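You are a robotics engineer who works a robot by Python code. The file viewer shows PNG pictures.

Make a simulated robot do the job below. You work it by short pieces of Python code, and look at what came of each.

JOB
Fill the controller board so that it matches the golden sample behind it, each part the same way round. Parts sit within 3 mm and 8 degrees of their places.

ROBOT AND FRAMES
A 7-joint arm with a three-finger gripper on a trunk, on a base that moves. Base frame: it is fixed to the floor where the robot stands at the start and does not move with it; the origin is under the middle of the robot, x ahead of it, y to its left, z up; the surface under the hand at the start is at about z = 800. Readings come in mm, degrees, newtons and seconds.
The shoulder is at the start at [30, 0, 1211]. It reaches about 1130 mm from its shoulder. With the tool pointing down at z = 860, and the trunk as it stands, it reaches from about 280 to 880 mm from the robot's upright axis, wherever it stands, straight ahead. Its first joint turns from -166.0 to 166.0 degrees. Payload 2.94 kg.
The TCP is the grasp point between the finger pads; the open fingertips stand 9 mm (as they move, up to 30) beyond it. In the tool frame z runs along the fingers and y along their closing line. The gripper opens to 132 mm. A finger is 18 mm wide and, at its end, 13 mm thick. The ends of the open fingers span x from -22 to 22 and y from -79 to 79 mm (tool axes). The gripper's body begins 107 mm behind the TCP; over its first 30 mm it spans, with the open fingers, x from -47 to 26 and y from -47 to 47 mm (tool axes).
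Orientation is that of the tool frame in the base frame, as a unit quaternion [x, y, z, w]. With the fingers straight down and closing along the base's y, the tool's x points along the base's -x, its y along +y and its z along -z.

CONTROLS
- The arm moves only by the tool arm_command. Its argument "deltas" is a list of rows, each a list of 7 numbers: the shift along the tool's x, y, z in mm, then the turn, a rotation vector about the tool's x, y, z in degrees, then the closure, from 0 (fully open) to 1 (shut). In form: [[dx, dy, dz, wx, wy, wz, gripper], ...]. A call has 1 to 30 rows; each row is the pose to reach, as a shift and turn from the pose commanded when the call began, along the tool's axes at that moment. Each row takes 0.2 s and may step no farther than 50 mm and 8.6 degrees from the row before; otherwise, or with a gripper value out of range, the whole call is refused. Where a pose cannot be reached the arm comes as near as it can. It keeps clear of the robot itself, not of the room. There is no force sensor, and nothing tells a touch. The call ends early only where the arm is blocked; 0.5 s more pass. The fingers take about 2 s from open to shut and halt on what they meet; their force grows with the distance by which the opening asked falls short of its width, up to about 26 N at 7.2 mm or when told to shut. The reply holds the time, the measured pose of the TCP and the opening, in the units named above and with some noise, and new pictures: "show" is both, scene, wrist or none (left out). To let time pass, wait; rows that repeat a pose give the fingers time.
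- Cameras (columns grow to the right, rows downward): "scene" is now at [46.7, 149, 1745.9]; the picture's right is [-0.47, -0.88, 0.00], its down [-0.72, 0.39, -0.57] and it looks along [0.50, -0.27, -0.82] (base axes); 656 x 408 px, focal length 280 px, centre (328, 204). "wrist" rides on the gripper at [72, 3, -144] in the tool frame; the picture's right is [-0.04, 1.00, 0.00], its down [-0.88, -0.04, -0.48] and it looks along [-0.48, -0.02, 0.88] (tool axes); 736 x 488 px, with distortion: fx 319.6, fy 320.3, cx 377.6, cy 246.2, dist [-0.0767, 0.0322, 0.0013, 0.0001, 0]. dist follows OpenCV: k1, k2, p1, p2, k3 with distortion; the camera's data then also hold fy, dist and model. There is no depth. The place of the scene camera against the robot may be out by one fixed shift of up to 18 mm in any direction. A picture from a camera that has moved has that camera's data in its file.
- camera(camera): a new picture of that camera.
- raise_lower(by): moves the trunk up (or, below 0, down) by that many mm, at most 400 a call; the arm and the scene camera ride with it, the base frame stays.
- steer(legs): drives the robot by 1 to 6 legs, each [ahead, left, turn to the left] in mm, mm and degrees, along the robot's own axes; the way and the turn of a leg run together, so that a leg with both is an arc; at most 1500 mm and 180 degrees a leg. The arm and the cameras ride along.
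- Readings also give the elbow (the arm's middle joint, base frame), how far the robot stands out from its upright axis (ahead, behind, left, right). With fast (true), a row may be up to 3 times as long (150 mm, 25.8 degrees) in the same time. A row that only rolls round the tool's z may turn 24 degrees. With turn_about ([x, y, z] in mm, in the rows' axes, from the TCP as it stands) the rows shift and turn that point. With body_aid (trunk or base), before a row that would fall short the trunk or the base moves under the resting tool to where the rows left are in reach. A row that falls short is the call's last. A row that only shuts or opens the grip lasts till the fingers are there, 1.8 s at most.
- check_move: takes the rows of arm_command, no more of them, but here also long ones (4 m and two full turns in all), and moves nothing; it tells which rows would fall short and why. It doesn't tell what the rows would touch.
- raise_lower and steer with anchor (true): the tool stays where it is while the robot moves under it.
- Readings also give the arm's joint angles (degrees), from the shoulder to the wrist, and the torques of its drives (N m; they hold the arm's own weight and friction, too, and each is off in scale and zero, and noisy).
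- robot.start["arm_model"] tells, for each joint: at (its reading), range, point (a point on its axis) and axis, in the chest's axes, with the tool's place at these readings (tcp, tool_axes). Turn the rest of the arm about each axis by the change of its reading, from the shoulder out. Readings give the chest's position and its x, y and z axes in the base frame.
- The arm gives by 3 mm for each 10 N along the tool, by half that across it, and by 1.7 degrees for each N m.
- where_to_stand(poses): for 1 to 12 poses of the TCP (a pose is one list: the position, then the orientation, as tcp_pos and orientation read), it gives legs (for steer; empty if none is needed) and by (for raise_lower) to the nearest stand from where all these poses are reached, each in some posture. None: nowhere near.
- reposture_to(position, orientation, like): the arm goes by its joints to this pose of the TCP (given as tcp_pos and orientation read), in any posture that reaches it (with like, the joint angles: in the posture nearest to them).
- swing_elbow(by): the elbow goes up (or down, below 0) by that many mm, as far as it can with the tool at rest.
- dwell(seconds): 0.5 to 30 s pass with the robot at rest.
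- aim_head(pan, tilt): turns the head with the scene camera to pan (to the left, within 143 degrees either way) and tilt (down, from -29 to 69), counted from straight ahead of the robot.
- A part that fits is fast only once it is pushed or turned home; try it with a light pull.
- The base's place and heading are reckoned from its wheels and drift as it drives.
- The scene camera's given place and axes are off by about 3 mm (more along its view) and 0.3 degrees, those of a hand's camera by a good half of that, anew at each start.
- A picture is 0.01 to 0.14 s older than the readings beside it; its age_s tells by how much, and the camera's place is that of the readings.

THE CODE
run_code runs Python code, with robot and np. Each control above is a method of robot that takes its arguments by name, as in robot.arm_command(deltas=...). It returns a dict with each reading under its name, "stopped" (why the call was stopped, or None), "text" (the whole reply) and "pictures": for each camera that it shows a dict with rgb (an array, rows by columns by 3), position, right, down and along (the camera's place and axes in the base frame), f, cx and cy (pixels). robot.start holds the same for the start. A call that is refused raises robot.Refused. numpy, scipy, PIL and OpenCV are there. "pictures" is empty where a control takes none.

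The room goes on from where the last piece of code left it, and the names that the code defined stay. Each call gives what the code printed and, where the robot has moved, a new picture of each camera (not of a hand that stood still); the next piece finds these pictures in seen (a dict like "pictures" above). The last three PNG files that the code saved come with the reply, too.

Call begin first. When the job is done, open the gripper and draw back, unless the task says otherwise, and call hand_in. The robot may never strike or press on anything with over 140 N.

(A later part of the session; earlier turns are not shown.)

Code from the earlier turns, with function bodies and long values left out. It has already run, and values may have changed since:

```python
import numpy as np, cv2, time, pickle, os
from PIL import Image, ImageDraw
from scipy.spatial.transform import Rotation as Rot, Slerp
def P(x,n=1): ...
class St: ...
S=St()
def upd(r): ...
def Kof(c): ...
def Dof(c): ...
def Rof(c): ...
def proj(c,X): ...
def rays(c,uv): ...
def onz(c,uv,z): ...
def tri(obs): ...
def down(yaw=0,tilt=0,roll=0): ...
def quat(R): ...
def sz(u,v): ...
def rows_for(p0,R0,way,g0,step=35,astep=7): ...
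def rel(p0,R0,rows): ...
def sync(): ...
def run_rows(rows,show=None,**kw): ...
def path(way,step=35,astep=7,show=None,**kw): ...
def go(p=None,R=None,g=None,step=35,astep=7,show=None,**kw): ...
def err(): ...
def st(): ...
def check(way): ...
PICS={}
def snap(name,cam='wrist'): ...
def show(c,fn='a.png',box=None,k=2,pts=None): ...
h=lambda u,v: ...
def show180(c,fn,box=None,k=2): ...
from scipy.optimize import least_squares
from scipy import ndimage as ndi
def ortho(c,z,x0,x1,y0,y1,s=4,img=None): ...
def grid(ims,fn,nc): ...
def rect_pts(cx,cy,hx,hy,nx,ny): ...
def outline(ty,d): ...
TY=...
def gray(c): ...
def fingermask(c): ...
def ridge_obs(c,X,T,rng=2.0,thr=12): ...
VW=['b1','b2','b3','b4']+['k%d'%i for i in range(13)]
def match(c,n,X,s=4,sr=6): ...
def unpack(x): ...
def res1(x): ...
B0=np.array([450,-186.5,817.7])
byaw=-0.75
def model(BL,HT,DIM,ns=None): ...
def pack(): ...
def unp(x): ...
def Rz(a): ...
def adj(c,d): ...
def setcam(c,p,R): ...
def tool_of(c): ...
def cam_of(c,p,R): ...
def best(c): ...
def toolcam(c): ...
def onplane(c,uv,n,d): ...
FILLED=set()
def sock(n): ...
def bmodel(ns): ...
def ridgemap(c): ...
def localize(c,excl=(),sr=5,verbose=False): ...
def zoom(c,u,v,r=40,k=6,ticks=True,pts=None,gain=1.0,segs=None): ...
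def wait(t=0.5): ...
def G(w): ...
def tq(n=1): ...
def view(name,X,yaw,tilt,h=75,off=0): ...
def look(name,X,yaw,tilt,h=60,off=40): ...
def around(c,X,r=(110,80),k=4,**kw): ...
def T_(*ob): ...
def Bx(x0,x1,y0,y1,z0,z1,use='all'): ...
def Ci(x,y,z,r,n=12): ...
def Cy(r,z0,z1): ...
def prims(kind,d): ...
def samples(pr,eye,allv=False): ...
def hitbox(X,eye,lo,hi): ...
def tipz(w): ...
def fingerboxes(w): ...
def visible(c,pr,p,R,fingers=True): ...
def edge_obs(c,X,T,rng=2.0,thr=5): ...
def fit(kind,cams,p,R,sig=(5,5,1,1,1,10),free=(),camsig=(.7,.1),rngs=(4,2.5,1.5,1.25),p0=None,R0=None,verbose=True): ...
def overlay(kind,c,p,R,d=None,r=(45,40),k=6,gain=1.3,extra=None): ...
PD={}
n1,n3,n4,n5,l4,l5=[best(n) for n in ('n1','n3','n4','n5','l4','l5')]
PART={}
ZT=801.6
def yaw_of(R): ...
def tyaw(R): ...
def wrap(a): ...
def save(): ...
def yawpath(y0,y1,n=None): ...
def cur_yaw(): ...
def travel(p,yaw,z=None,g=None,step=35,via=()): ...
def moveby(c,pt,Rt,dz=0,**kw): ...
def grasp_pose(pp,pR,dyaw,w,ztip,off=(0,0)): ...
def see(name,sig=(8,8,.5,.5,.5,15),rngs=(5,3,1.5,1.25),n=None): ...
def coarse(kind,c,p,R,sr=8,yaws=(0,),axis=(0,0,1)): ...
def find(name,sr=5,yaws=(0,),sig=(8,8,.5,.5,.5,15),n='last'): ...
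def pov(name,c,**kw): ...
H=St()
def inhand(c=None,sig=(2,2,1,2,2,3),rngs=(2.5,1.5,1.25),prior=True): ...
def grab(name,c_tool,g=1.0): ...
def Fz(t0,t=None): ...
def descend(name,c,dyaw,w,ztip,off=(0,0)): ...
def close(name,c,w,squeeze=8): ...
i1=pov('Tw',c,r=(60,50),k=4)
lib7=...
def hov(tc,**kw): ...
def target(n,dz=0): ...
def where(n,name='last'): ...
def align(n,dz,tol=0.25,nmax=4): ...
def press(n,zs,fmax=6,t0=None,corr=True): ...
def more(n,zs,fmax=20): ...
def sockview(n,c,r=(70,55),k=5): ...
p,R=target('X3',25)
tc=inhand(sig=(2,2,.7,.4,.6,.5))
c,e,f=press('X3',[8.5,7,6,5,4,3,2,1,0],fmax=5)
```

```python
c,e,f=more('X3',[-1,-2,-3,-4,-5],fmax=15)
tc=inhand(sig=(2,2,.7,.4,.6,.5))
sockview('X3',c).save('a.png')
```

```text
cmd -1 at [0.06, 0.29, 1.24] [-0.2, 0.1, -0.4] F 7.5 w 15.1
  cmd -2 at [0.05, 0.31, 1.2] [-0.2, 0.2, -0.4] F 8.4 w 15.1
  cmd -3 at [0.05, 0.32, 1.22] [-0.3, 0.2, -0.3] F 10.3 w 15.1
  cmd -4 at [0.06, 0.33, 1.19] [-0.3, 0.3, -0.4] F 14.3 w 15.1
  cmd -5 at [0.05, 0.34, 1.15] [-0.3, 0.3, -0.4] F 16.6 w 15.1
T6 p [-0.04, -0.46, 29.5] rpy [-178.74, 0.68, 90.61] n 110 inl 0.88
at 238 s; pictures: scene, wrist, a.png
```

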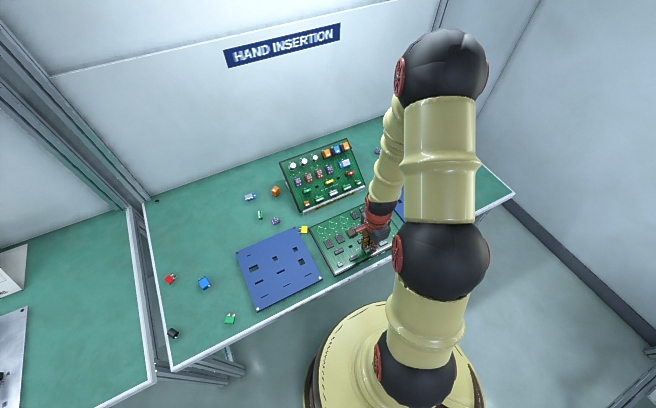

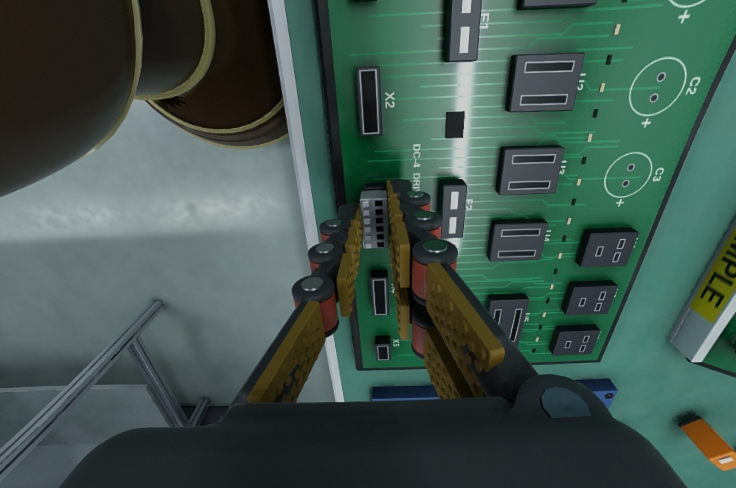

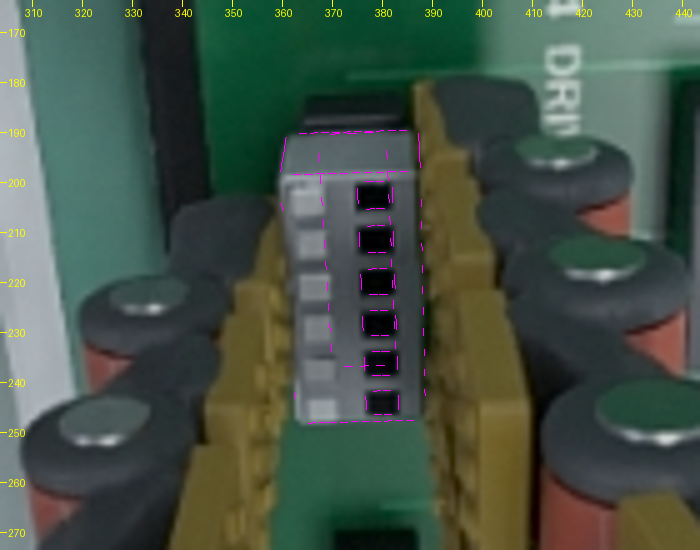

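```python
c,e,f=more('X3',[0,1.2,2.0,2.8],fmax=15)
```

```text
cmd 0 at [-0.04, 0.38, 1.15] [0.5, 0.0, -0.7] F 2.4 w 15.1
  cmd 1.2 at [-0.05, 0.38, 1.16] [0.5, -0.0, -0.7] F 0.1 w 15.1
  cmd 2.0 at [-0.05, 0.38, 1.16] [0.5, -0.0, -0.7] F -2.0 w 15.1
  cmd 2.8 at [-0.06, 0.37, 1.16] [0.5, -0.0, -0.7] F -4.9 w 15.1
at 242 s; pictures: scene, wrist
```

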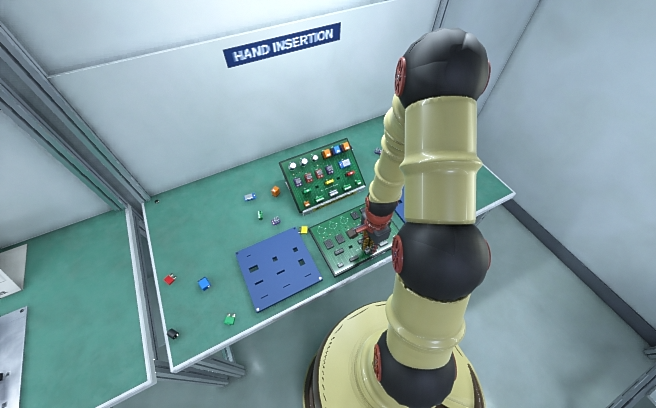

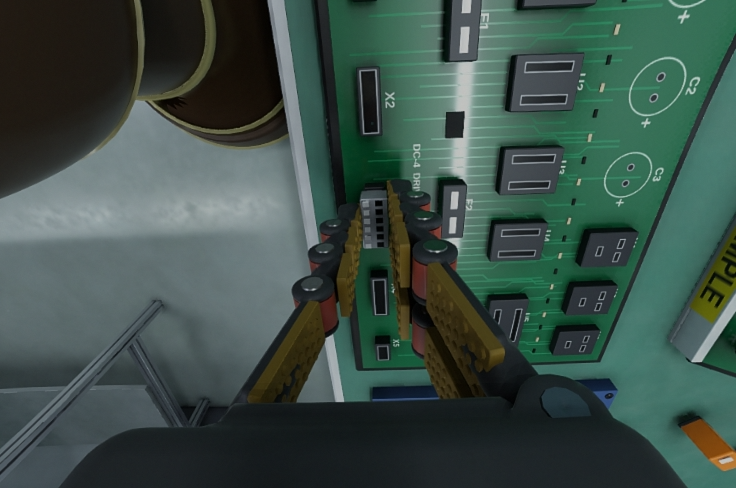

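```python
def release(n,zrest,dw=12,up=45):
    go(H.base+[0,0,zrest]); go(g=G(S.w+dw)); wait(0.6); go(S.cp+[0,0,12],step=6); go(S.cp+[0,0,up-12],step=20); wait(0.6)
    FILLED.add(n); c=localize(snap('after_'+n)); kind=H.kind
    p,R,_,_=fit(kind,[c],sock(n),Rz(byaw),sig=(2,2,2,1,1,3),rngs=(2.5,1.5,1.25),verbose=False)
    print('seated',n,P(Rz(byaw).T@(p-sock(n)),2),P(Rot.from_matrix(Rz(byaw).T@R).as_euler('xyz',degrees=True),1)); PART[H.name]=(kind,p,R); save()
    return overlay(kind,c,p,R,r=(60,50),k=5)
release('X3',1.2).save('a.png')
go(S.cp+[0,0,30]); 
r=upd(robot.raise_lower(by=-90,anchor=True)); st(); print(r['text'])
```

```text
seated X3 [-0.19, 0.12, 0.64] [0.5, 0.4, -0.8]
t 249.0 p [365.8, -184.3, 933.8] err ([-0.7, 0.9, 1.9], [0.08, 0.17, -0.16]) w 27.4 q [28.0, 9.0, 8.0, 133.0, -2.0, 30.0, 64.0] elb [152.2, -63.1, 1540.1]
t: 249.0
tcp_pos: [365.8, -184.3, 933.8]
orientation: [0.712, 0.702, -0.008, 0.0]
gripper_width: 27.4
joint angles: [28.4, 8.6, 8.1, 133.0, -1.8, 30.4, 64.0]
joint torques: [0.2, -17.82, -14.09, -8.55, -0.06, -0.12, 0.07]
elbow: [152.2, -63.1, 1540.1]
trunk travel left (down, up): [-177.0, 363.0]
robot x, y, heading: [-2.9, -1.8, -0.0]
stands out: [435.0, 270.0, 272.0, 270.0]
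chest position: [3.0, -0.4, 1114.5]
chest axes: [[1.0, 0.0, -0.003], [0.0, 1.0, 0.0005], [0.003, -0.0005, 1.0]]
head pan, tilt: [-28.2, 55.2]
at 249 s; pictures: scene, wrist, a.png
```

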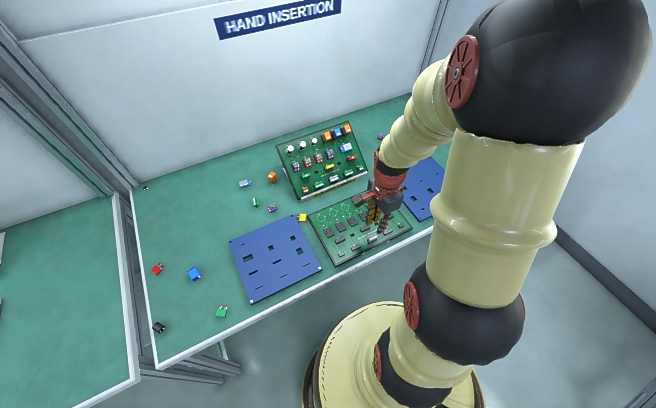

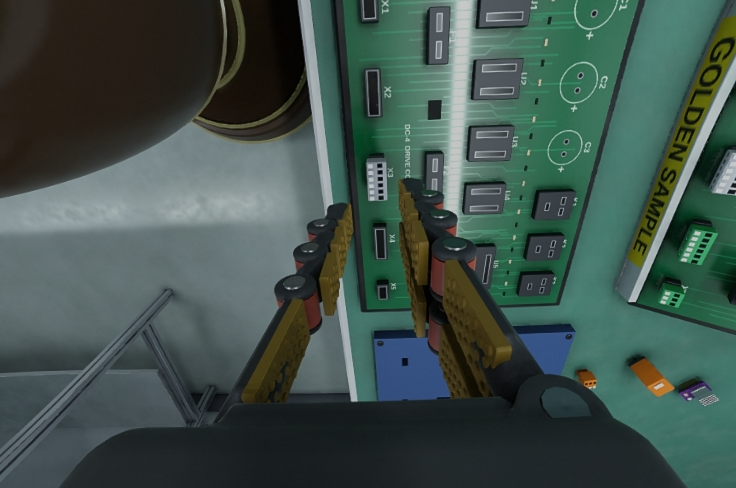

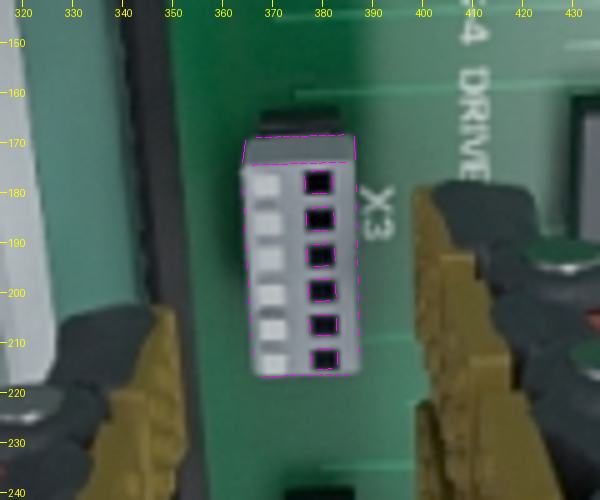

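```python
FILLED_=set(FILLED); FILLED.clear()
LV={v:localize(v) for v in VW}
FILLED.update(FILLED_)
MX=(335,565,-345,-25); MS=3
st_=[]
for v,c in LV.items():
    g=gray(c).copy(); o=ortho(c,B0[2],*MX,MS,g); m=np.ones_like(g); m[fingermask(c)]=0; mm=ortho(c,B0[2],*MX,MS,m.astype(np.float32))
    hp=o-ndi.gaussian_filter(o,2*MS); hp[ndi.binary_dilation(mm<.9,iterations=6)|(o>200)&(ndi.gaussian_filter(o,2*MS)>150)]=np.nan; st_.append(hp)
MOS=np.nan_to_num(np.nanmedian(np.array(st_),0)).astype(np.float32)
# feature patches off the sockets
def b2m(x,y): return (MX[1]-x)*MS-.5,(MX[3]-y)*MS-.5
msk=np.ones(MOS.shape,np.uint8)*255
SZ=dict(C=(0,0),K=(17,13),U=(18,14),V=(15,25),F=(8,18),S=(7,11),L=(7,18))
for n in TY:
    if TY[n]=='C': continue
    s=sock(n); hx,hy=SZ[TY[n]]; i0,j0=b2m(s[0]+hx+3,s[1]+hy+3); i1,j1=b2m(s[0]-hx-3,s[1]-hy-3); msk[int(i0):int(i1),int(j0):int(j1)]=0
i0,j0=b2m(548,-45); i1,j1=b2m(354,-328); m2_=np.zeros_like(msk); m2_[int(i0):int(i1),int(j0):int(j1)]=255; msk&=m2_
FP=cv2.goodFeaturesToTrack(MOS,130,0.02,6*MS,mask=msk,blockSize=5*MS).reshape(-1,2).astype(int)
im=Image.fromarray(np.clip(128+MOS*2,0,255).astype(np.uint8)).convert('RGB'); d=ImageDraw.Draw(im)
for j,i in FP: d.rectangle((j-10,i-10,j+10,i+10),outline='red')
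im.save('a.png'); print(len(FP))
lib8=r'''
def patch_obs(c,sr=1.7,thr=0.72):
    g=gray(c); o=ortho(c,B0[2],*MX,MS,g); o=o-ndi.gaussian_filter(o,2*MS); h=11; s=int(round(sr*MS)); X=[];U=[]
    for j,i in FP:
        T=MOS[i-h:i+h+1,j-h:j+h+1]; I=o[i-h-s:i+h+s+1,j-h-s:j+h+s+1]
        if I.shape!=(2*(h+s)+1,)*2 or I.std()<1.5: continue
        m=cv2.matchTemplate(I,T,cv2.TM_CCOEFF_NORMED); a,b=np.unravel_index(m.argmax(),m.shape)
        if m[a,b]<thr or a in(0,2*s) or b in(0,2*s): continue
        da=.5*(m[a-1,b]-m[a+1,b])/(m[a-1,b]-2*m[a,b]+m[a+1,b]); db=.5*(m[a,b-1]-m[a,b+1])/(m[a,b-1]-2*m[a,b]+m[a,b+1])
        x=np.array([MX[1]-(i+.5)/MS,MX[3]-(j+.5)/MS,B0[2]]); X.append(x); U.append(x-np.array([a+da-s,b+db-s,0])/MS)
    if not X: return np.zeros((0,3)),np.zeros((0,2))
    return np.array(X),proj(c,np.array(U))
def localize(c,excl=(),sr=4,verbose=False,c0=None):
    if isinstance(c,str): c=PICS[c]
    gray(c); fingermask(c); c0=c0 or best(c); ns=[n for n in TY if n not in FILLED and n not in excl]
    d=np.zeros(6)
    X,U=patch_obs(c0,sr+1,0.7)
    if len(X)>=6:
        D=onz(c0,U,B0[2])-X; k=np.argmax([(np.linalg.norm(D-q,axis=1)<1).sum() for q in D]); sh=np.median(D[np.linalg.norm(D-D[k],axis=1)<1.2],0); d[:3]=Rof(c0).T@(-sh)
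    elif ns:
        W,T,ID=bmodel(ns); rm=ridgemap(c); bs=(-1e9,)
        for dx in np.arange(-sr,sr+.1,.5):
            for dy in np.arange(-sr,sr+.1,.5):
                uv=proj(c0,W+[dx,dy,0]); s=ndi.map_coordinates(rm,[uv[:,1],uv[:,0]],order=1,cval=0).sum()
                if s>bs[0]: bs=(s,dx,dy)
        d[:3]=Rof(c0).T@np.array([-bs[1],-bs[2],0])
    W,T,ID=bmodel(ns or ['C1'])
    for rng in (2.0,1.0):
        c1=adj(c0,d); uv,nv,ok=ridge_obs(c1,W,T,rng=rng); ok&=bool(ns); X,U=patch_obs(c1)
        def f(d):
            c1=adj(c0,d)
            return np.r_[((proj(c1,W[ok])-uv[ok])*nv[ok]).sum(1)/0.2 if ok.any() else [],(proj(c1,X)-U).ravel()/0.15 if len(X) else [],(d+0)/np.array([2,2,2,.12,.12,.12])*PRI]
        o=least_squares(f,d,loss='cauchy'); d=o.x
    c1=adj(c0,d); k=int(ok.sum()); c1['n']=(int((abs(o.fun[:k])<2).sum()),int((abs(o.fun[k:-6])<2.5).sum()//2))
    if verbose: print('loc n',c1['n'],'of',k,len(X),'med',P(np.median(abs(o.fun))*.2,2),'shift',P(tool_of(c1)[0]-tool_of(c0)[0],2),P(d[3:],2))
    return c1
PRI=1.0
def resync(c=None):
    c=c or localize(snap('last')); S.cp,S.cR=tool_of(c); return c
'''
open('lib8.py','w').write(lib8); exec(lib8)
for v in ('after_X3','last','k2','b2'):
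    a=localize(v,verbose=True); b=localize(v,excl=list(TY),verbose=True)
```

```text
76
loc n (396, 45) of 396 48 med 0.07 shift [1.61, -0.03, 0.32] [0.07, -0.03, -0.02]
loc n (0, 46) of 0 48 med 0.08 shift [1.53, -0.01, 0.28] [0.09, -0.01, -0.01]
loc n (352, 35) of 354 40 med 0.07 shift [0.71, -0.01, 0.11] [0.02, -0.06, 0.01]
loc n (0, 36) of 0 40 med 0.12 shift [0.63, -0.02, -0.08] [0.04, -0.0, 0.04]
loc n (487, 63) of 487 64 med 0.07 shift [1.02, -0.13, 0.34] [0.0, 0.06, -0.0]
loc n (0, 64) of 0 64 med 0.07 shift [0.98, -0.14, 0.36] [0.03, 0.04, -0.01]
loc n (387, 65) of 387 69 med 0.06 shift [-0.45, -0.76, -0.04] [-0.05, -0.0, -0.01]
loc n (0, 66) of 0 69 med 0.06 shift [-0.36, -0.73, -0.07] [0.01, -0.01, -0.01]
at 249 s; pictures: a.png
```

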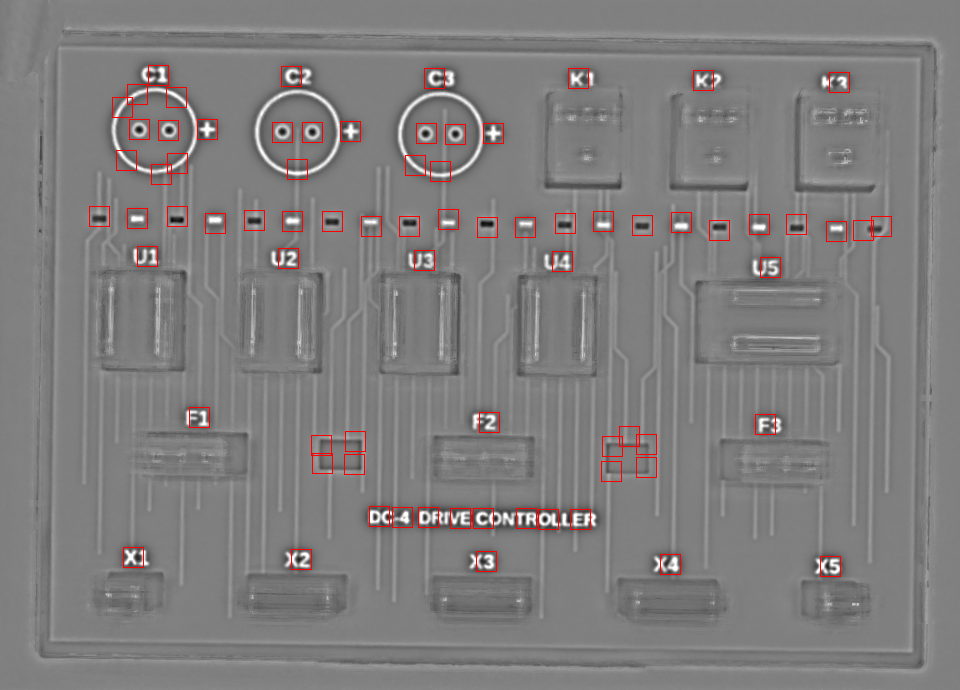

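```python
def un180(x,y,k=2.2,box=(100,0,650,410)): return (box[2]-x/k-.5, box[3]-y/k-.5)
def init(name,kind,cn,uvc,uvx,zfeat,sr=4):
    """uvc: pixel of the part's axis at height zfeat; uvx: pixel further along the part's +x"""
    c=best(cn); z0=ZT+PD[kind]['pl']; a,b=onz(c,[uvc,uvx],z0+zfeat); R=Rz(np.degrees(np.arctan2(b[1]-a[1],b[0]-a[0]))); p=np.r_[a[:2],z0]
    p,R=coarse(kind,c,p,R,sr,np.arange(-15,16,3)); p,R,_,_=fit(kind,[c],p,R,sig=(8,8,.7,.5,.5,15),rngs=(2,1.5,1.25)); PART[name]=(kind,p,R)
    return overlay(kind,c,p,R,r=(35,35),k=5)
ims=[init('Tgl','T6','l5',(403,113),(393,111),13),
init('Kol','K','l5',(283,221),(273,229),33.5),
init('Tgr','T6','r2',un180(572,594),un180(590,608),13),
init('Urr','U','r2',un180(746,420),un180(760,445),1.8),
init('Upr','U','r4',(349,241),(356,249),1.8),
init('Kor','K','r4',(404,155),(395,163),33.5),
init('Tg3','T3','r4',(299,111),(292,112.5),13),
init('To3','T3','r4',(383,60),(392,59),13)]
grid(ims,'a.png',4); save()
```

```text
T6 p [693.84, 101.86, 808.41] rpy [0.25, 1.59, -104.9] n 132 inl 0.62 
K p [766.09, 6.96, 808.52] rpy [-0.11, -1.12, -60.46] n 66 inl 0.91 
T6 p [376.86, -668.32, 808.68] rpy [0.23, -0.16, -128.62] n 135 inl 0.68 
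U p [440.46, -735.36, 809.8] rpy [-0.25, 0.64, -155.76] n 61 inl 0.97 
U p [771.55, -498.88, 808.45] rpy [-0.32, 0.06, 44.24] n 56 inl 0.93 
K p [684.35, -447.17, 809.95] rpy [0.14, 0.33, -43.17] n 65 inl 0.92 
T3 p [649.02, -528.09, 807.94] rpy [0.04, -0.31, -76.85] n 94 inl 0.81 
T3 p [615.93, -461.12, 808.18] rpy [0.87, 0.19, 97.37] n 83 inl 0.69
at 249 s; pictures: a.png
```

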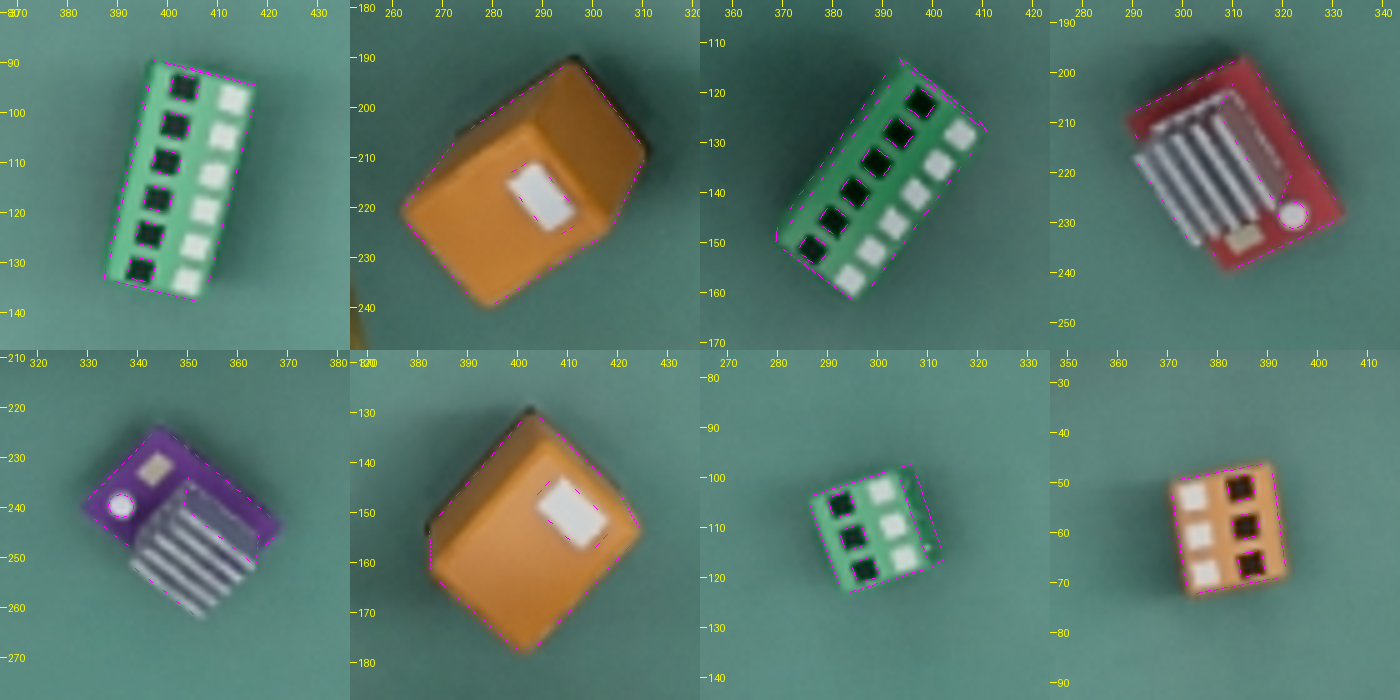

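```python
lib9=r'''
def descend(name,c,dyaw,w,ztip,off=(0,0)):
    kind,p,R=PART[name]; gp,gR=grasp_pose(p,R,dyaw,w,ztip,off)
    moveby(c,gp,gR,step=12); wait(0.8)
    for i in range(3):
        c=best(snap('last')); p,R,_,_=fit(kind,[c],p,R,sig=(4,4,.6,.5,.5,5),rngs=(2.5,1.5,1.25),verbose=False); PART[name]=(kind,p,R)
        gp,gR=grasp_pose(p,R,dyaw,w,ztip,off); tp,tR=tool_of(c); e=tR.T@(gp-tp); ey=wrap(tyaw(gR)-tyaw(tR)); print('  off in tool',P(e,2),'yaw',P(ey,2),'part z',P(p[2]))
        if (np.abs(e[:2]).max()<0.6 and abs(e[2])<0.8 and abs(ey)<1.5) or i==2: break
        moveby(c,gp,gR if abs(ey)>1 else tR); wait(0.6)
    return c
def close(name,c,w,squeeze=8):
    kind,p,R=PART[name]; tp,tR=tool_of(c); H.name=name; H.kind=kind; H.p=tR.T@(p-tp); H.R=tR.T@R; H.p0=H.p.copy(); H.R0=H.R.copy(); H.w=w
    w0=S.w; gs=np.arange(w0-4,w-squeeze+.1,-4.)
    run_rows([(S.cp,S.cR,G(x)) for x in list(gs)+[w-squeeze]]); wait(0.8); print('  width',S.w,'expected in hand',P(H.p,2))
def unwrap_yaw(yaw,p):
    j1=-np.degrees(np.arctan2(p[1]-S.sh[1],p[0]-S.sh[0])); y=wrap(yaw+j1)-j1
    assert abs(-j1-y)<166,('J7',-j1-y)
    return y
GR=dict(T6=(15,2.5,(0,0)),T3=(15,2.5,(0,0)),U=(16,3.5,(4,0)),V=(22,3.0,(0,-4)),K=(26,14,(0,0)),F=(9,8,(0,0)),Cb=(22,12,(0,0)),Ck=(20,8,(0,0)))
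def hover(name,dyaw,z=925,via=(),h=None,w=None,extra=18):
    kind,p,R=PART[name]; w0,zt,off=GR[kind]; w=w or w0; H.gr=(dyaw,w,zt,off)
    gp,gR=grasp_pose(p,R,dyaw,w,zt,off); h=h or PD[kind]['h']-zt+16
    travel(gp+[0,0,h],unwrap_yaw(tyaw(gR),gp),z=z,g=G(w+extra),via=via); wait(1); st()
    H.c=find(name,sr=4); return pov(name,H.c,r=(60,50),k=4)
def snapR(R):
    Q=np.round(R); return Q if abs(np.linalg.det(Q)-1)<1e-6 else R
def take(name,up=45,sig=(2,2,.6,.4,.6,.6)):
    dyaw,w,zt,off=H.gr; c=descend(name,H.c,dyaw,w,zt,off); close(name,c,w)
    go(S.cp+[0,0,up],step=12); wait(0.5); H.R=H.R0=snapR(H.R); H.sig=sig; tc=inhand(sig=sig); print('  w',S.w); return hov(tc,r=(60,50),k=4)
def align(n,dz,tol=0.35,nmax=6):
    for i in range(nmax):
        c,e,a=where(n); print('  at',P(e,2),P(a,2),'n',c['n'])
        if np.abs(e[:2]).max()<tol and abs(e[2]-dz)<0.8 and np.abs(a).max()<0.6: break
        if i==nmax-1: break
        pt,Rt=target(n,dz); tp,tR=tool_of(c)
        if np.abs(a).max()<0.5 and i>0: Rt=tR; pt=sock(n)+[0,0,dz]-tR@H.p
        k=1 if np.abs(pt-tp).max()>1.2 else 0.7
        moveby(c,tp+k*(pt-tp),Rt,step=10); wait(0.8)
    return c
def bring(n,z=925,via=()):
    p,R=target(n,30); travel(p,unwrap_yaw(tyaw(R),p),z=z,via=via); wait(1); st()
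    tc=inhand(sig=H.sig); c=align(n,PD[H.kind]['pl']+3); return sockview(n,c,r=(60,50),k=4)
def insert(n,fpush=14,verbose=True):
    pl=PD[H.kind]['pl']; c,e,a=where(n); t0=tq(2); H.t0=t0; H.base=S.cp-[0,0,e[2]]; log=[]; z=pl+1.5; f=0
    while True:
        z-=1.5; go(H.base+[0,0,z]); wait(0.5); f=Fz(t0); c,e,a=where(n); log.append('%.1f:%s F%.1f'%(z,P(e,1),f))
        if f>3.5 and e[2]>2.8: print(' | '.join(log)); print('BLOCKED HIGH'); return False
        if f>fpush or z<-7: break
    H.zrest=e[2]
    for z in (e[2]-1,e[2]+.4,e[2]+1.2,e[2]+2.0):
        go(H.base+[0,0,z]); wait(0.5); f=Fz(t0); c,e2,a=where(n); log.append('pull %.1f:%.2f F%.1f'%(z,e2[2],f))
    print(' | '.join(log)); ok=(e2[2]-e[2]<0.5) and f<-2.5; print('FAST' if ok else 'NOT FAST'); return ok
def release(n,zrest=None,dw=12,up=45):
    zrest=H.zrest if zrest is None else zrest
    go(H.base+[0,0,zrest+.3]); go(g=G(S.w+dw)); wait(0.6); go(S.cp+[0,0,12],step=6); go(S.cp+[0,0,up-12],step=20); wait(0.6)
    FILLED.add(n); c=localize(snap('after_'+n)); kind=H.kind
    p,R,_,_=fit(kind,[c],sock(n),Rz(byaw),sig=(2,2,2,1,1,3),rngs=(2.5,1.5,1.25),verbose=False)
    print('seated',n,P(Rz(byaw).T@(p-sock(n)),2),P(Rot.from_matrix(Rz(byaw).T@R).as_euler('xyz',degrees=True),1)); PART[H.name]=(kind,p,R); save(); resync(c)
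    return overlay(kind,c,p,R,r=(60,50),k=4)
'''
open('lib9.py','w').write(lib9); exec(lib9)
S.sh=np.array([0.,0.]); wait(1); resync()
i1=hover('Tgl',90,via=[(540,80)]); i1.save('a.png')
```

```text
t 255.3 p [692.9, 104.7, 865.0] err ([-0.2, 2.3, -0.4], [-0.1, 0.13, -0.16]) w 33.7 q [-9.0, 42.0, 5.0, 88.0, 0.0, 44.0, 24.0] elb [370.7, 51.8, 1399.8]
T6 p [693.55, 101.83, 809.18] rpy [0.0, 1.22, -104.73] n 138 inl 0.88
at 255 s; pictures: scene, wrist, a.png
```

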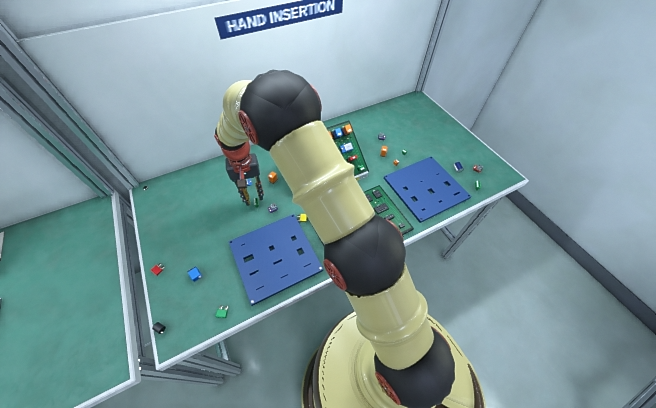

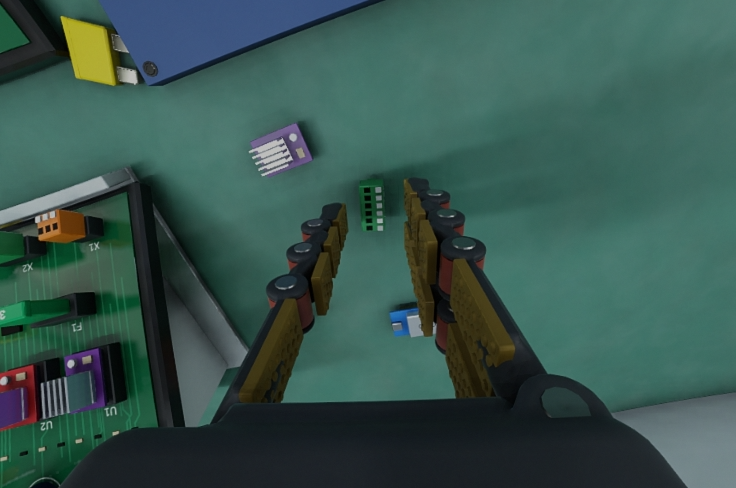

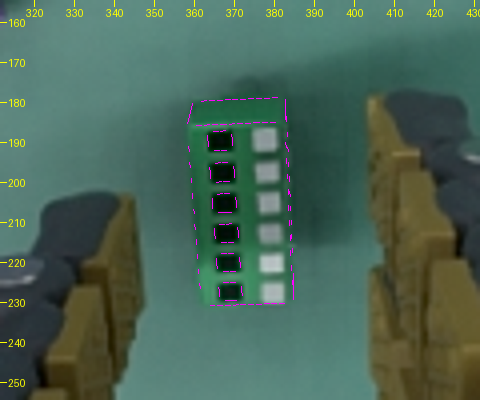

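```python
i1=take('Tgl'); i2=bring('X2',via=[(540,60)]); grid([i1,i2],'a.png',2)
```

```text
off in tool [0.53, 0.48, 0.49] yaw -0.01 part z 809.4
  width 15.3 expected in hand [-0.31, 0.22, 31.03]
T6 p [-0.73, -0.43, 31.13] rpy [179.71, -0.37, -89.68] n 113 inl 0.85 
  w 15.3
t 268.8 p [367.2, -125.3, 886.1] err ([-0.1, -0.3, -2.5], [0.0, 0.0, 0.27]) w 15.3 q [21.0, 7.0, 19.0, 132.0, 0.0, 22.0, -110.0] elb [180.8, -59.2, 1521.4]
T6 p [-0.59, -0.47, 30.82] rpy [179.7, -0.11, -89.68] n 116 inl 0.88 
  at [-0.52, -2.19, 30.16] [-0.37, 0.1, 0.19] n (297, 50)
  at [1.54, 0.63, 10.39] [0.08, -0.01, 0.17] n (304, 44)
  at [0.17, -0.02, 10.49] [0.08, -0.0, 0.17] n (312, 44)
at 272 s; pictures: scene, wrist, a.png
```

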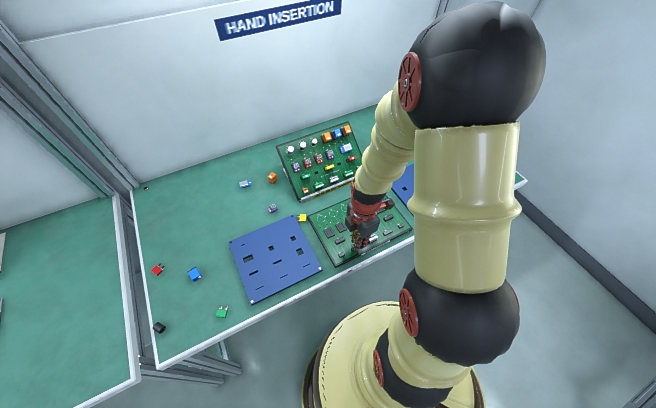

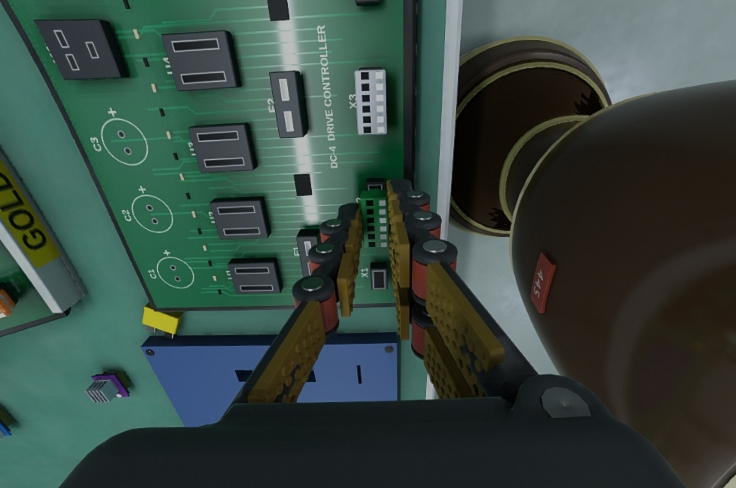

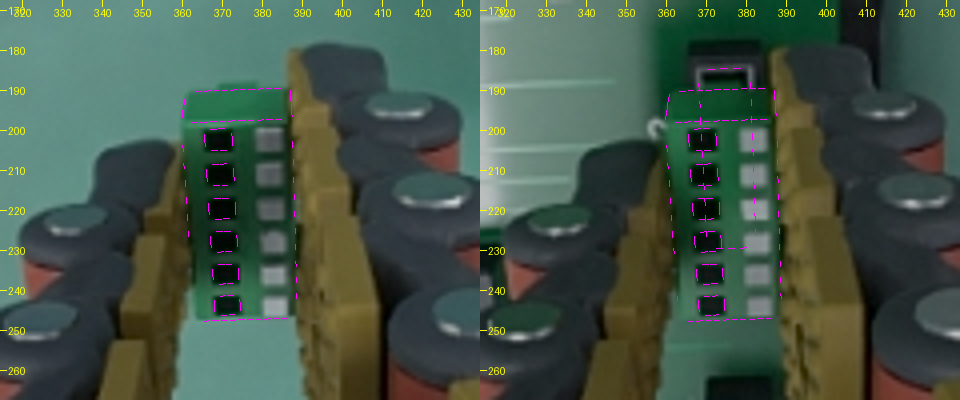

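```python
if insert('X2'):
    i1=release('X2'); i2=hover('Upl',0,via=[(520,60)]); grid([i1,i2],'a.png',2)
```

```text
7.5:[-0.4, -0.3, 7.3] F0.3 | 6.0:[-0.3, 0.1, 5.9] F-1.0 | 4.5:[-0.2, 0.2, 4.4] F-0.6 | 3.0:[-0.3, 0.2, 3.1] F-0.2 | 1.5:[-0.2, 0.2, 1.8] F-0.6 | 0.0:[-0.1, 0.2, 0.4] F-0.2 | -1.5:[-0.1, 0.0, 0.8] F6.6 | -3.0:[-0.1, 0.0, 0.7] F7.9 | -4.5:[-0.1, 0.0, 0.7] F12.6 | -6.0:[-0.1, 0.0, 0.7] F14.2 | pull -0.3:0.75 F1.6 | pull 1.1:0.77 F-3.1 | pull 1.9:0.78 F-2.2 | pull 2.7:0.78 F-5.6
FAST
seated X2 [-0.28, 0.48, -0.83] [0.2, 0.5, -0.0]
t 299.7 p [644.9, 55.0, 867.0] err ([0.9, -0.3, -1.7], [-0.16, 0.16, -0.46]) w 34.0 q [-5.0, 33.0, 14.0, 93.0, -0.0, 40.0, 93.0] elb [343.0, 25.4, 1428.8]
U p [642.66, 57.27, 807.98] rpy [-0.42, 0.02, -88.42] n 51 inl 0.73
at 300 s; pictures: scene, wrist, a.png
```

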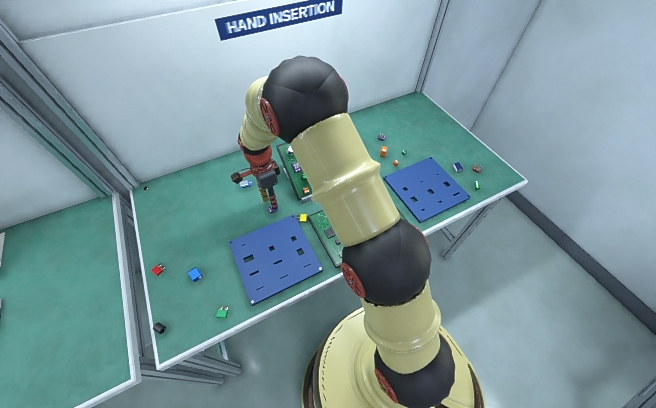

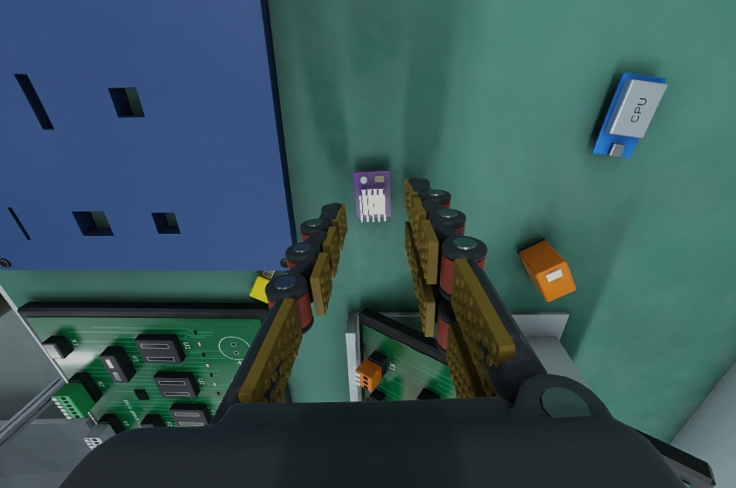

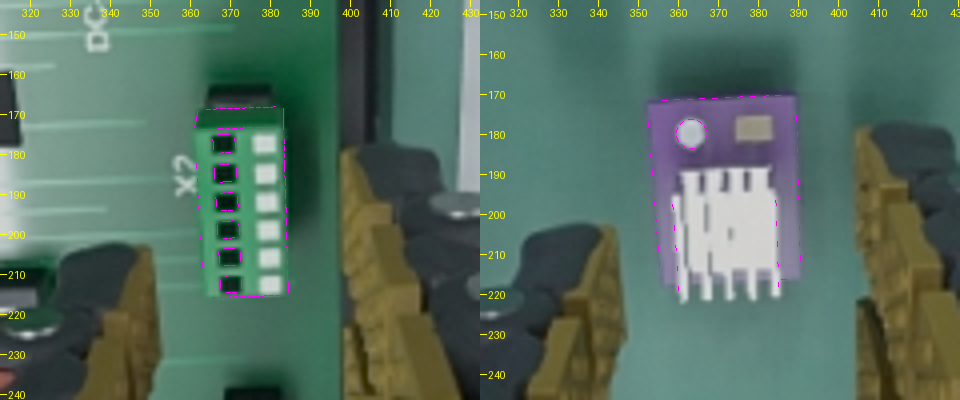

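```python
_prims=prims
def prims(kind,d):
    L=_prims(kind,d)
    if kind=='U':
        b=Bx(d['t0'],d['t1'],d['ty0'],d['ty1'],d['t'],d['tz'],'top'); b['n']=3; L.append(b)
    return L
PD['U'].update(t0=-13,t1=-9,ty0=1.5,ty1=7.5,tz=3)
p,R,d,cs=fit('U',[n1,l4,n3,l5,H.c],(643.44,58.52,808.78),Rz(-87.9),sig=(3,3,.3,.5,.5,3),free=('t0','t1','ty0','ty1','tz'),rngs=(2,1.5,1.25)); PD['U']=d
H.c=find('Upl'); i0=pov('Upl',H.c,r=(60,50),k=4)
i1=take('Upl'); i2=bring('U1'); grid([i0,i1,i2],'a.png',3)
```

```text
U p [643.46, 58.01, 808.41] rpy [-0.04, 0.0, -87.84] n 354 inl 0.91 {'t0': -13.03, 't1': -8.99, 'ty0': 2.06, 'ty1': 8.01, 'tz': 3.32}
U p [642.64, 57.08, 807.23] rpy [-0.47, -0.16, -88.19] n 63 inl 0.84 
  off in tool [-0.11, 0.39, 1.46] yaw 0.27 part z 806.5
  off in tool [-0.13, -0.09, 1.18] yaw 0.27 part z 806.3
  off in tool [-0.6, 0.25, -0.53] yaw 0.35 part z 806.0
  width 24.0 expected in hand [2.55, -0.41, 31.13]
U p [4.09, -0.62, 30.49] rpy [179.82, 0.07, 179.76] n 56 inl 0.88 
  w 24.0
t 314.9 p [462.9, -72.4, 884.8] err ([0.8, 0.9, -1.2], [0.0, 0.11, -0.39]) w 24.0 q [10.0, 11.0, 23.0, 118.0, -0.0, 28.0, -8.0] elb [227.9, -33.1, 1500.6]
U p [4.01, -0.57, 30.5] rpy [179.95, 0.13, -179.96] n 56 inl 0.84 
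  at [0.97, -0.71, 30.18] [-0.16, -0.07, -0.55] n (408, 59)
  at [0.37, -0.03, 10.38] [0.25, -0.19, -0.06] n (383, 54)
  at [-0.01, -0.16, 9.88] [0.26, -0.17, -0.06] n (380, 54)
at 318 s; pictures: scene, wrist, a.png
```

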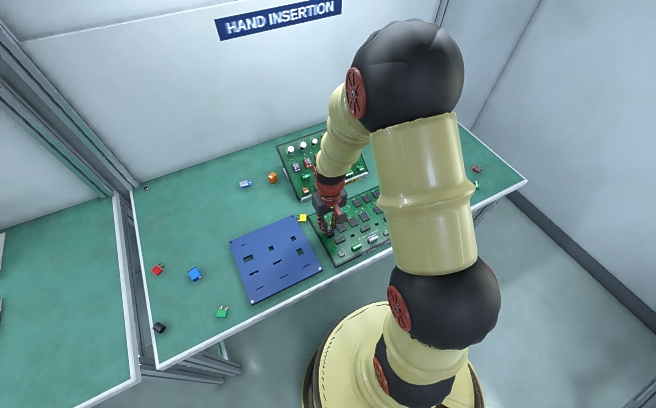

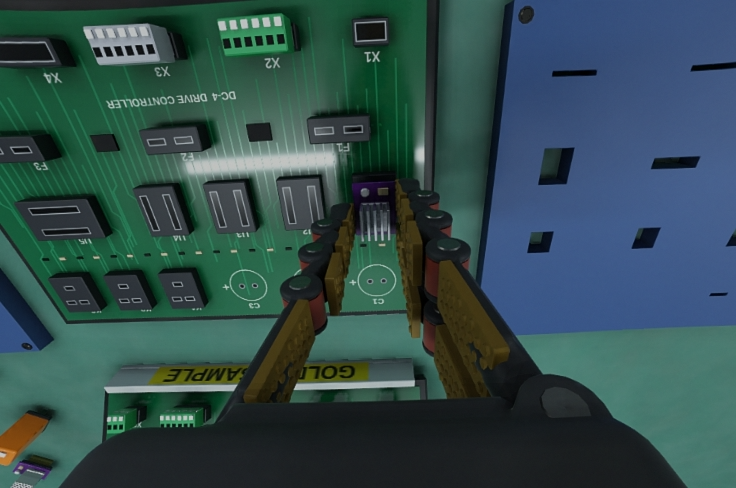

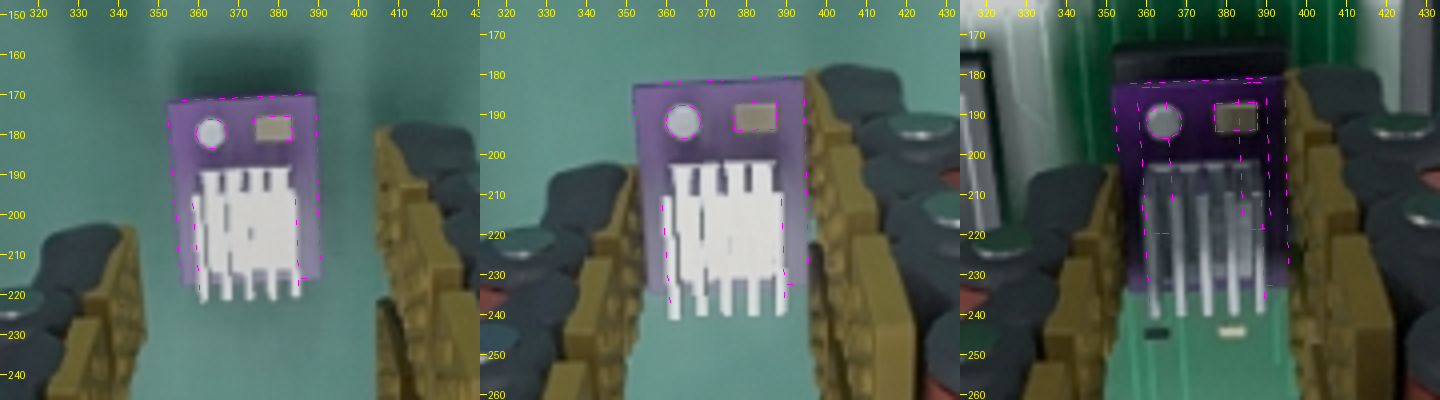

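```python
lib10=r'''
def zrest(kind): return ZT+PD[kind]['pl']
def fitz(kind,c,p,R,z,rngs=(2.5,1.5,1.25),verbose=False):
    p=np.array(p,float); d=p-c['position']; p=p+d*(z-p[2])/d[2]
    p,R,_,_=fit(kind,[c],p,Rz(yaw_of(R)),sig=(6,6,.05,.1,.1,10),rngs=rngs,verbose=verbose); return p,R
ZR={}
def find(name,sr=5,yaws=(0,),n='last'):
    kind,p,R=PART[name]; c=best(snap(n)); z=ZR.get(name,zrest(kind)); p=np.r_[p[:2],z]; p,R=coarse(kind,c,p,Rz(yaw_of(R)),sr,yaws)
    p,R=fitz(kind,c,p,R,z,(2,1.5,1.25),True); PART[name]=(kind,p,R); return c
def descend(name,c,dyaw,w,ztip,off=(0,0)):
    kind,p,R=PART[name]; gp,gR=grasp_pose(p,R,dyaw,w,ztip,off); z=ZR.get(name,zrest(kind))
    moveby(c,gp,gR,step=12); wait(0.8); zs=[]
    for i in range(3):
        c=best(snap('last')); zs.append(tool_of(c)[0][2]-S.cp[2]); c['position']=c['position']+[0,0,np.mean(zs)-zs[-1]]
        p,R=fitz(kind,c,p,R,z); PART[name]=(kind,p,R)
        gp,gR=grasp_pose(p,R,dyaw,w,ztip,off); tp,tR=tool_of(c); e=tR.T@(gp-tp); ey=wrap(tyaw(gR)-tyaw(tR)); print('  off in tool',P(e,2),'yaw',P(ey,2))
        if (np.abs(e[:2]).max()<0.7 and abs(e[2])<0.8 and abs(ey)<1.5) or i==2: break
        moveby(c,gp,gR if abs(ey)>1 else tR); wait(0.6)
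    return c
def take(name,up=45,sig=(2,2,.15,.3,.4,.6)):
    dyaw,w,zt,off=H.gr; c=descend(name,H.c,dyaw,w,zt,off); close(name,c,w)
    go(S.cp+[0,0,up],step=12); wait(0.5); H.R=H.R0=snapR(H.R); H.sig=sig; tc=inhand(sig=sig); print('  w',S.w); return hov(tc,r=(60,50),k=4)
'''
open('lib10.py','w').write(lib10); exec(lib10)
H.p0=np.array([4.8,-0.5,28.6]); H.p=H.p0.copy(); H.sig=(2,2,.15,.3,.4,.6); tc=inhand(sig=H.sig)
c=align('U1',10); sockview('U1',c).save('a.png')
```

```text
U p [4.61, -0.54, 28.6] rpy [179.85, 0.12, 179.99] n 56 inl 0.95 
  at [-0.62, -0.14, 11.79] [0.15, -0.16, -0.01] n (381, 54)
  at [-1.08, 0.25, 9.9] [-0.32, 0.12, -0.0] n (377, 53)
  at [-0.14, 0.56, 9.43] [-0.32, 0.12, -0.0] n (378, 54)
  at [0.32, -0.05, 9.96] [-0.32, 0.1, -0.0] n (381, 53)
at 322 s; pictures: scene, wrist, a.png
```

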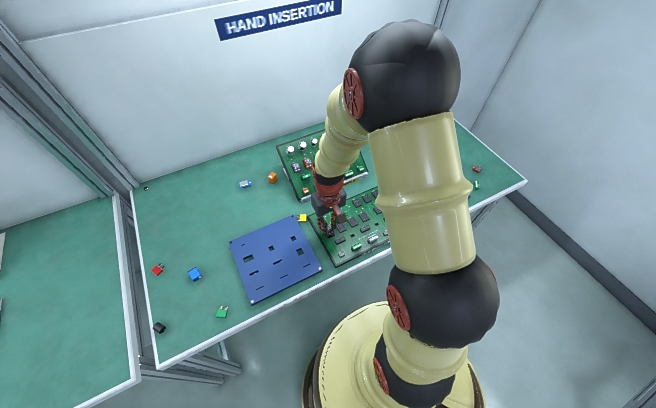

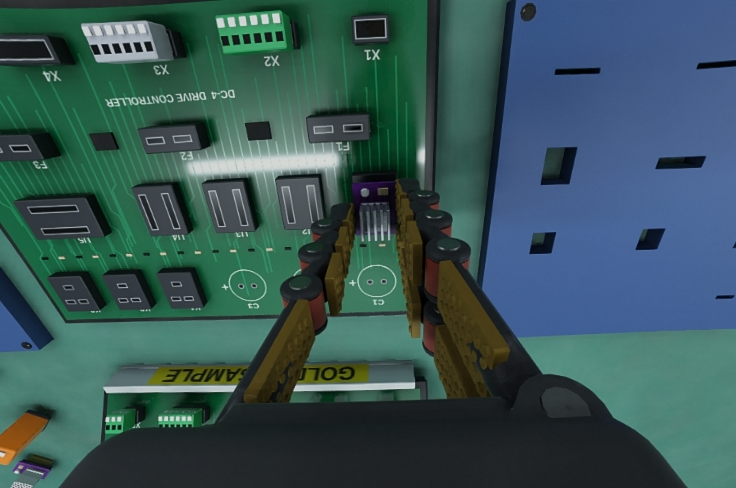

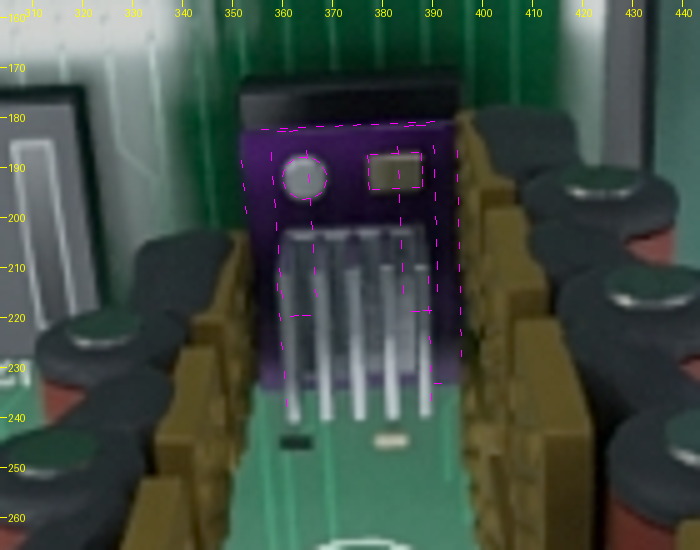

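```python
ok=insert('U1'); tc=inhand(sig=(2,2,1,.3,.4,.6)); hov(tc).save('a.png')
```

```text
7.0:[-0.1, -0.2, 7.5] F0.4 | 5.5:[0.0, 0.4, 6.1] F-0.4 | 4.0:[-0.0, 0.2, 4.2] F0.4 | 2.5:[-0.1, 0.0, 2.8] F0.8 | 1.0:[-0.1, -0.1, 1.4] F1.4 | -0.5:[0.1, 0.0, 1.1] F4.8 | -2.0:[0.1, 0.0, 1.1] F7.9 | -3.5:[0.1, 0.0, 1.1] F9.8 | -5.0:[0.1, 0.0, 1.1] F14.0 | pull 0.1:1.06 F1.3 | pull 1.5:1.06 F-2.4 | pull 2.3:1.06 F-3.8 | pull 3.1:1.06 F-6.7
FAST
U p [4.58, -0.56, 28.52] rpy [179.97, 0.06, -179.93] n 56 inl 0.96
at 335 s; pictures: scene, wrist, a.png
```

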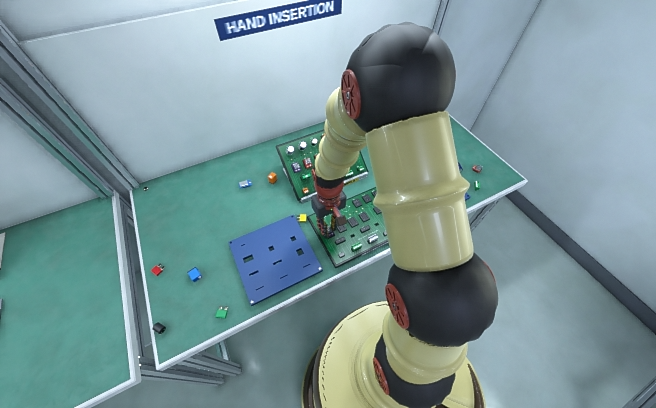

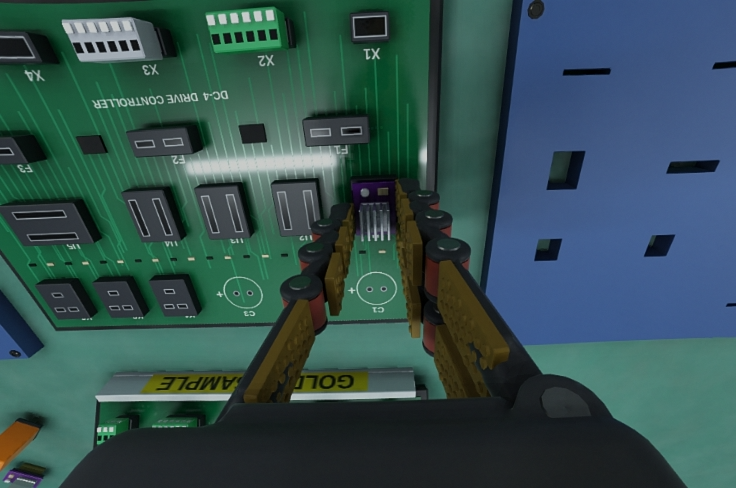

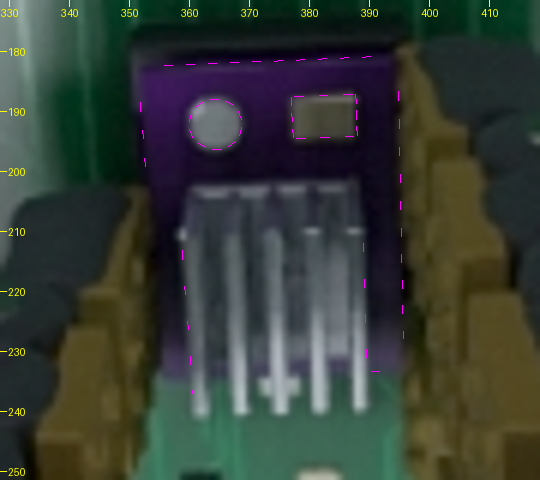

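```python
GR['V']=(22,3.3,(0,-3))
i1=release('U1',dw=10); i2=hover('V',90,via=[(540,110)],extra=20); grid([i1,i2],'a.png',2)
```

```text
seated U1 [0.26, -0.08, 0.71] [-0.5, -0.4, -0.1]
t 344.0 p [801.7, 113.2, 861.2] err ([0.5, 2.4, 0.0], [0.15, -0.17, 0.21]) w 42.5 q [-8.0, 54.0, 8.0, 60.0, 0.0, 58.0, 104.0] elb [424.3, 57.0, 1317.4]
V p [799.11, 106.83, 808.6] rpy [0.01, 0.01, 173.97] n 74 inl 0.69
at 344 s; pictures: scene, wrist, a.png
```

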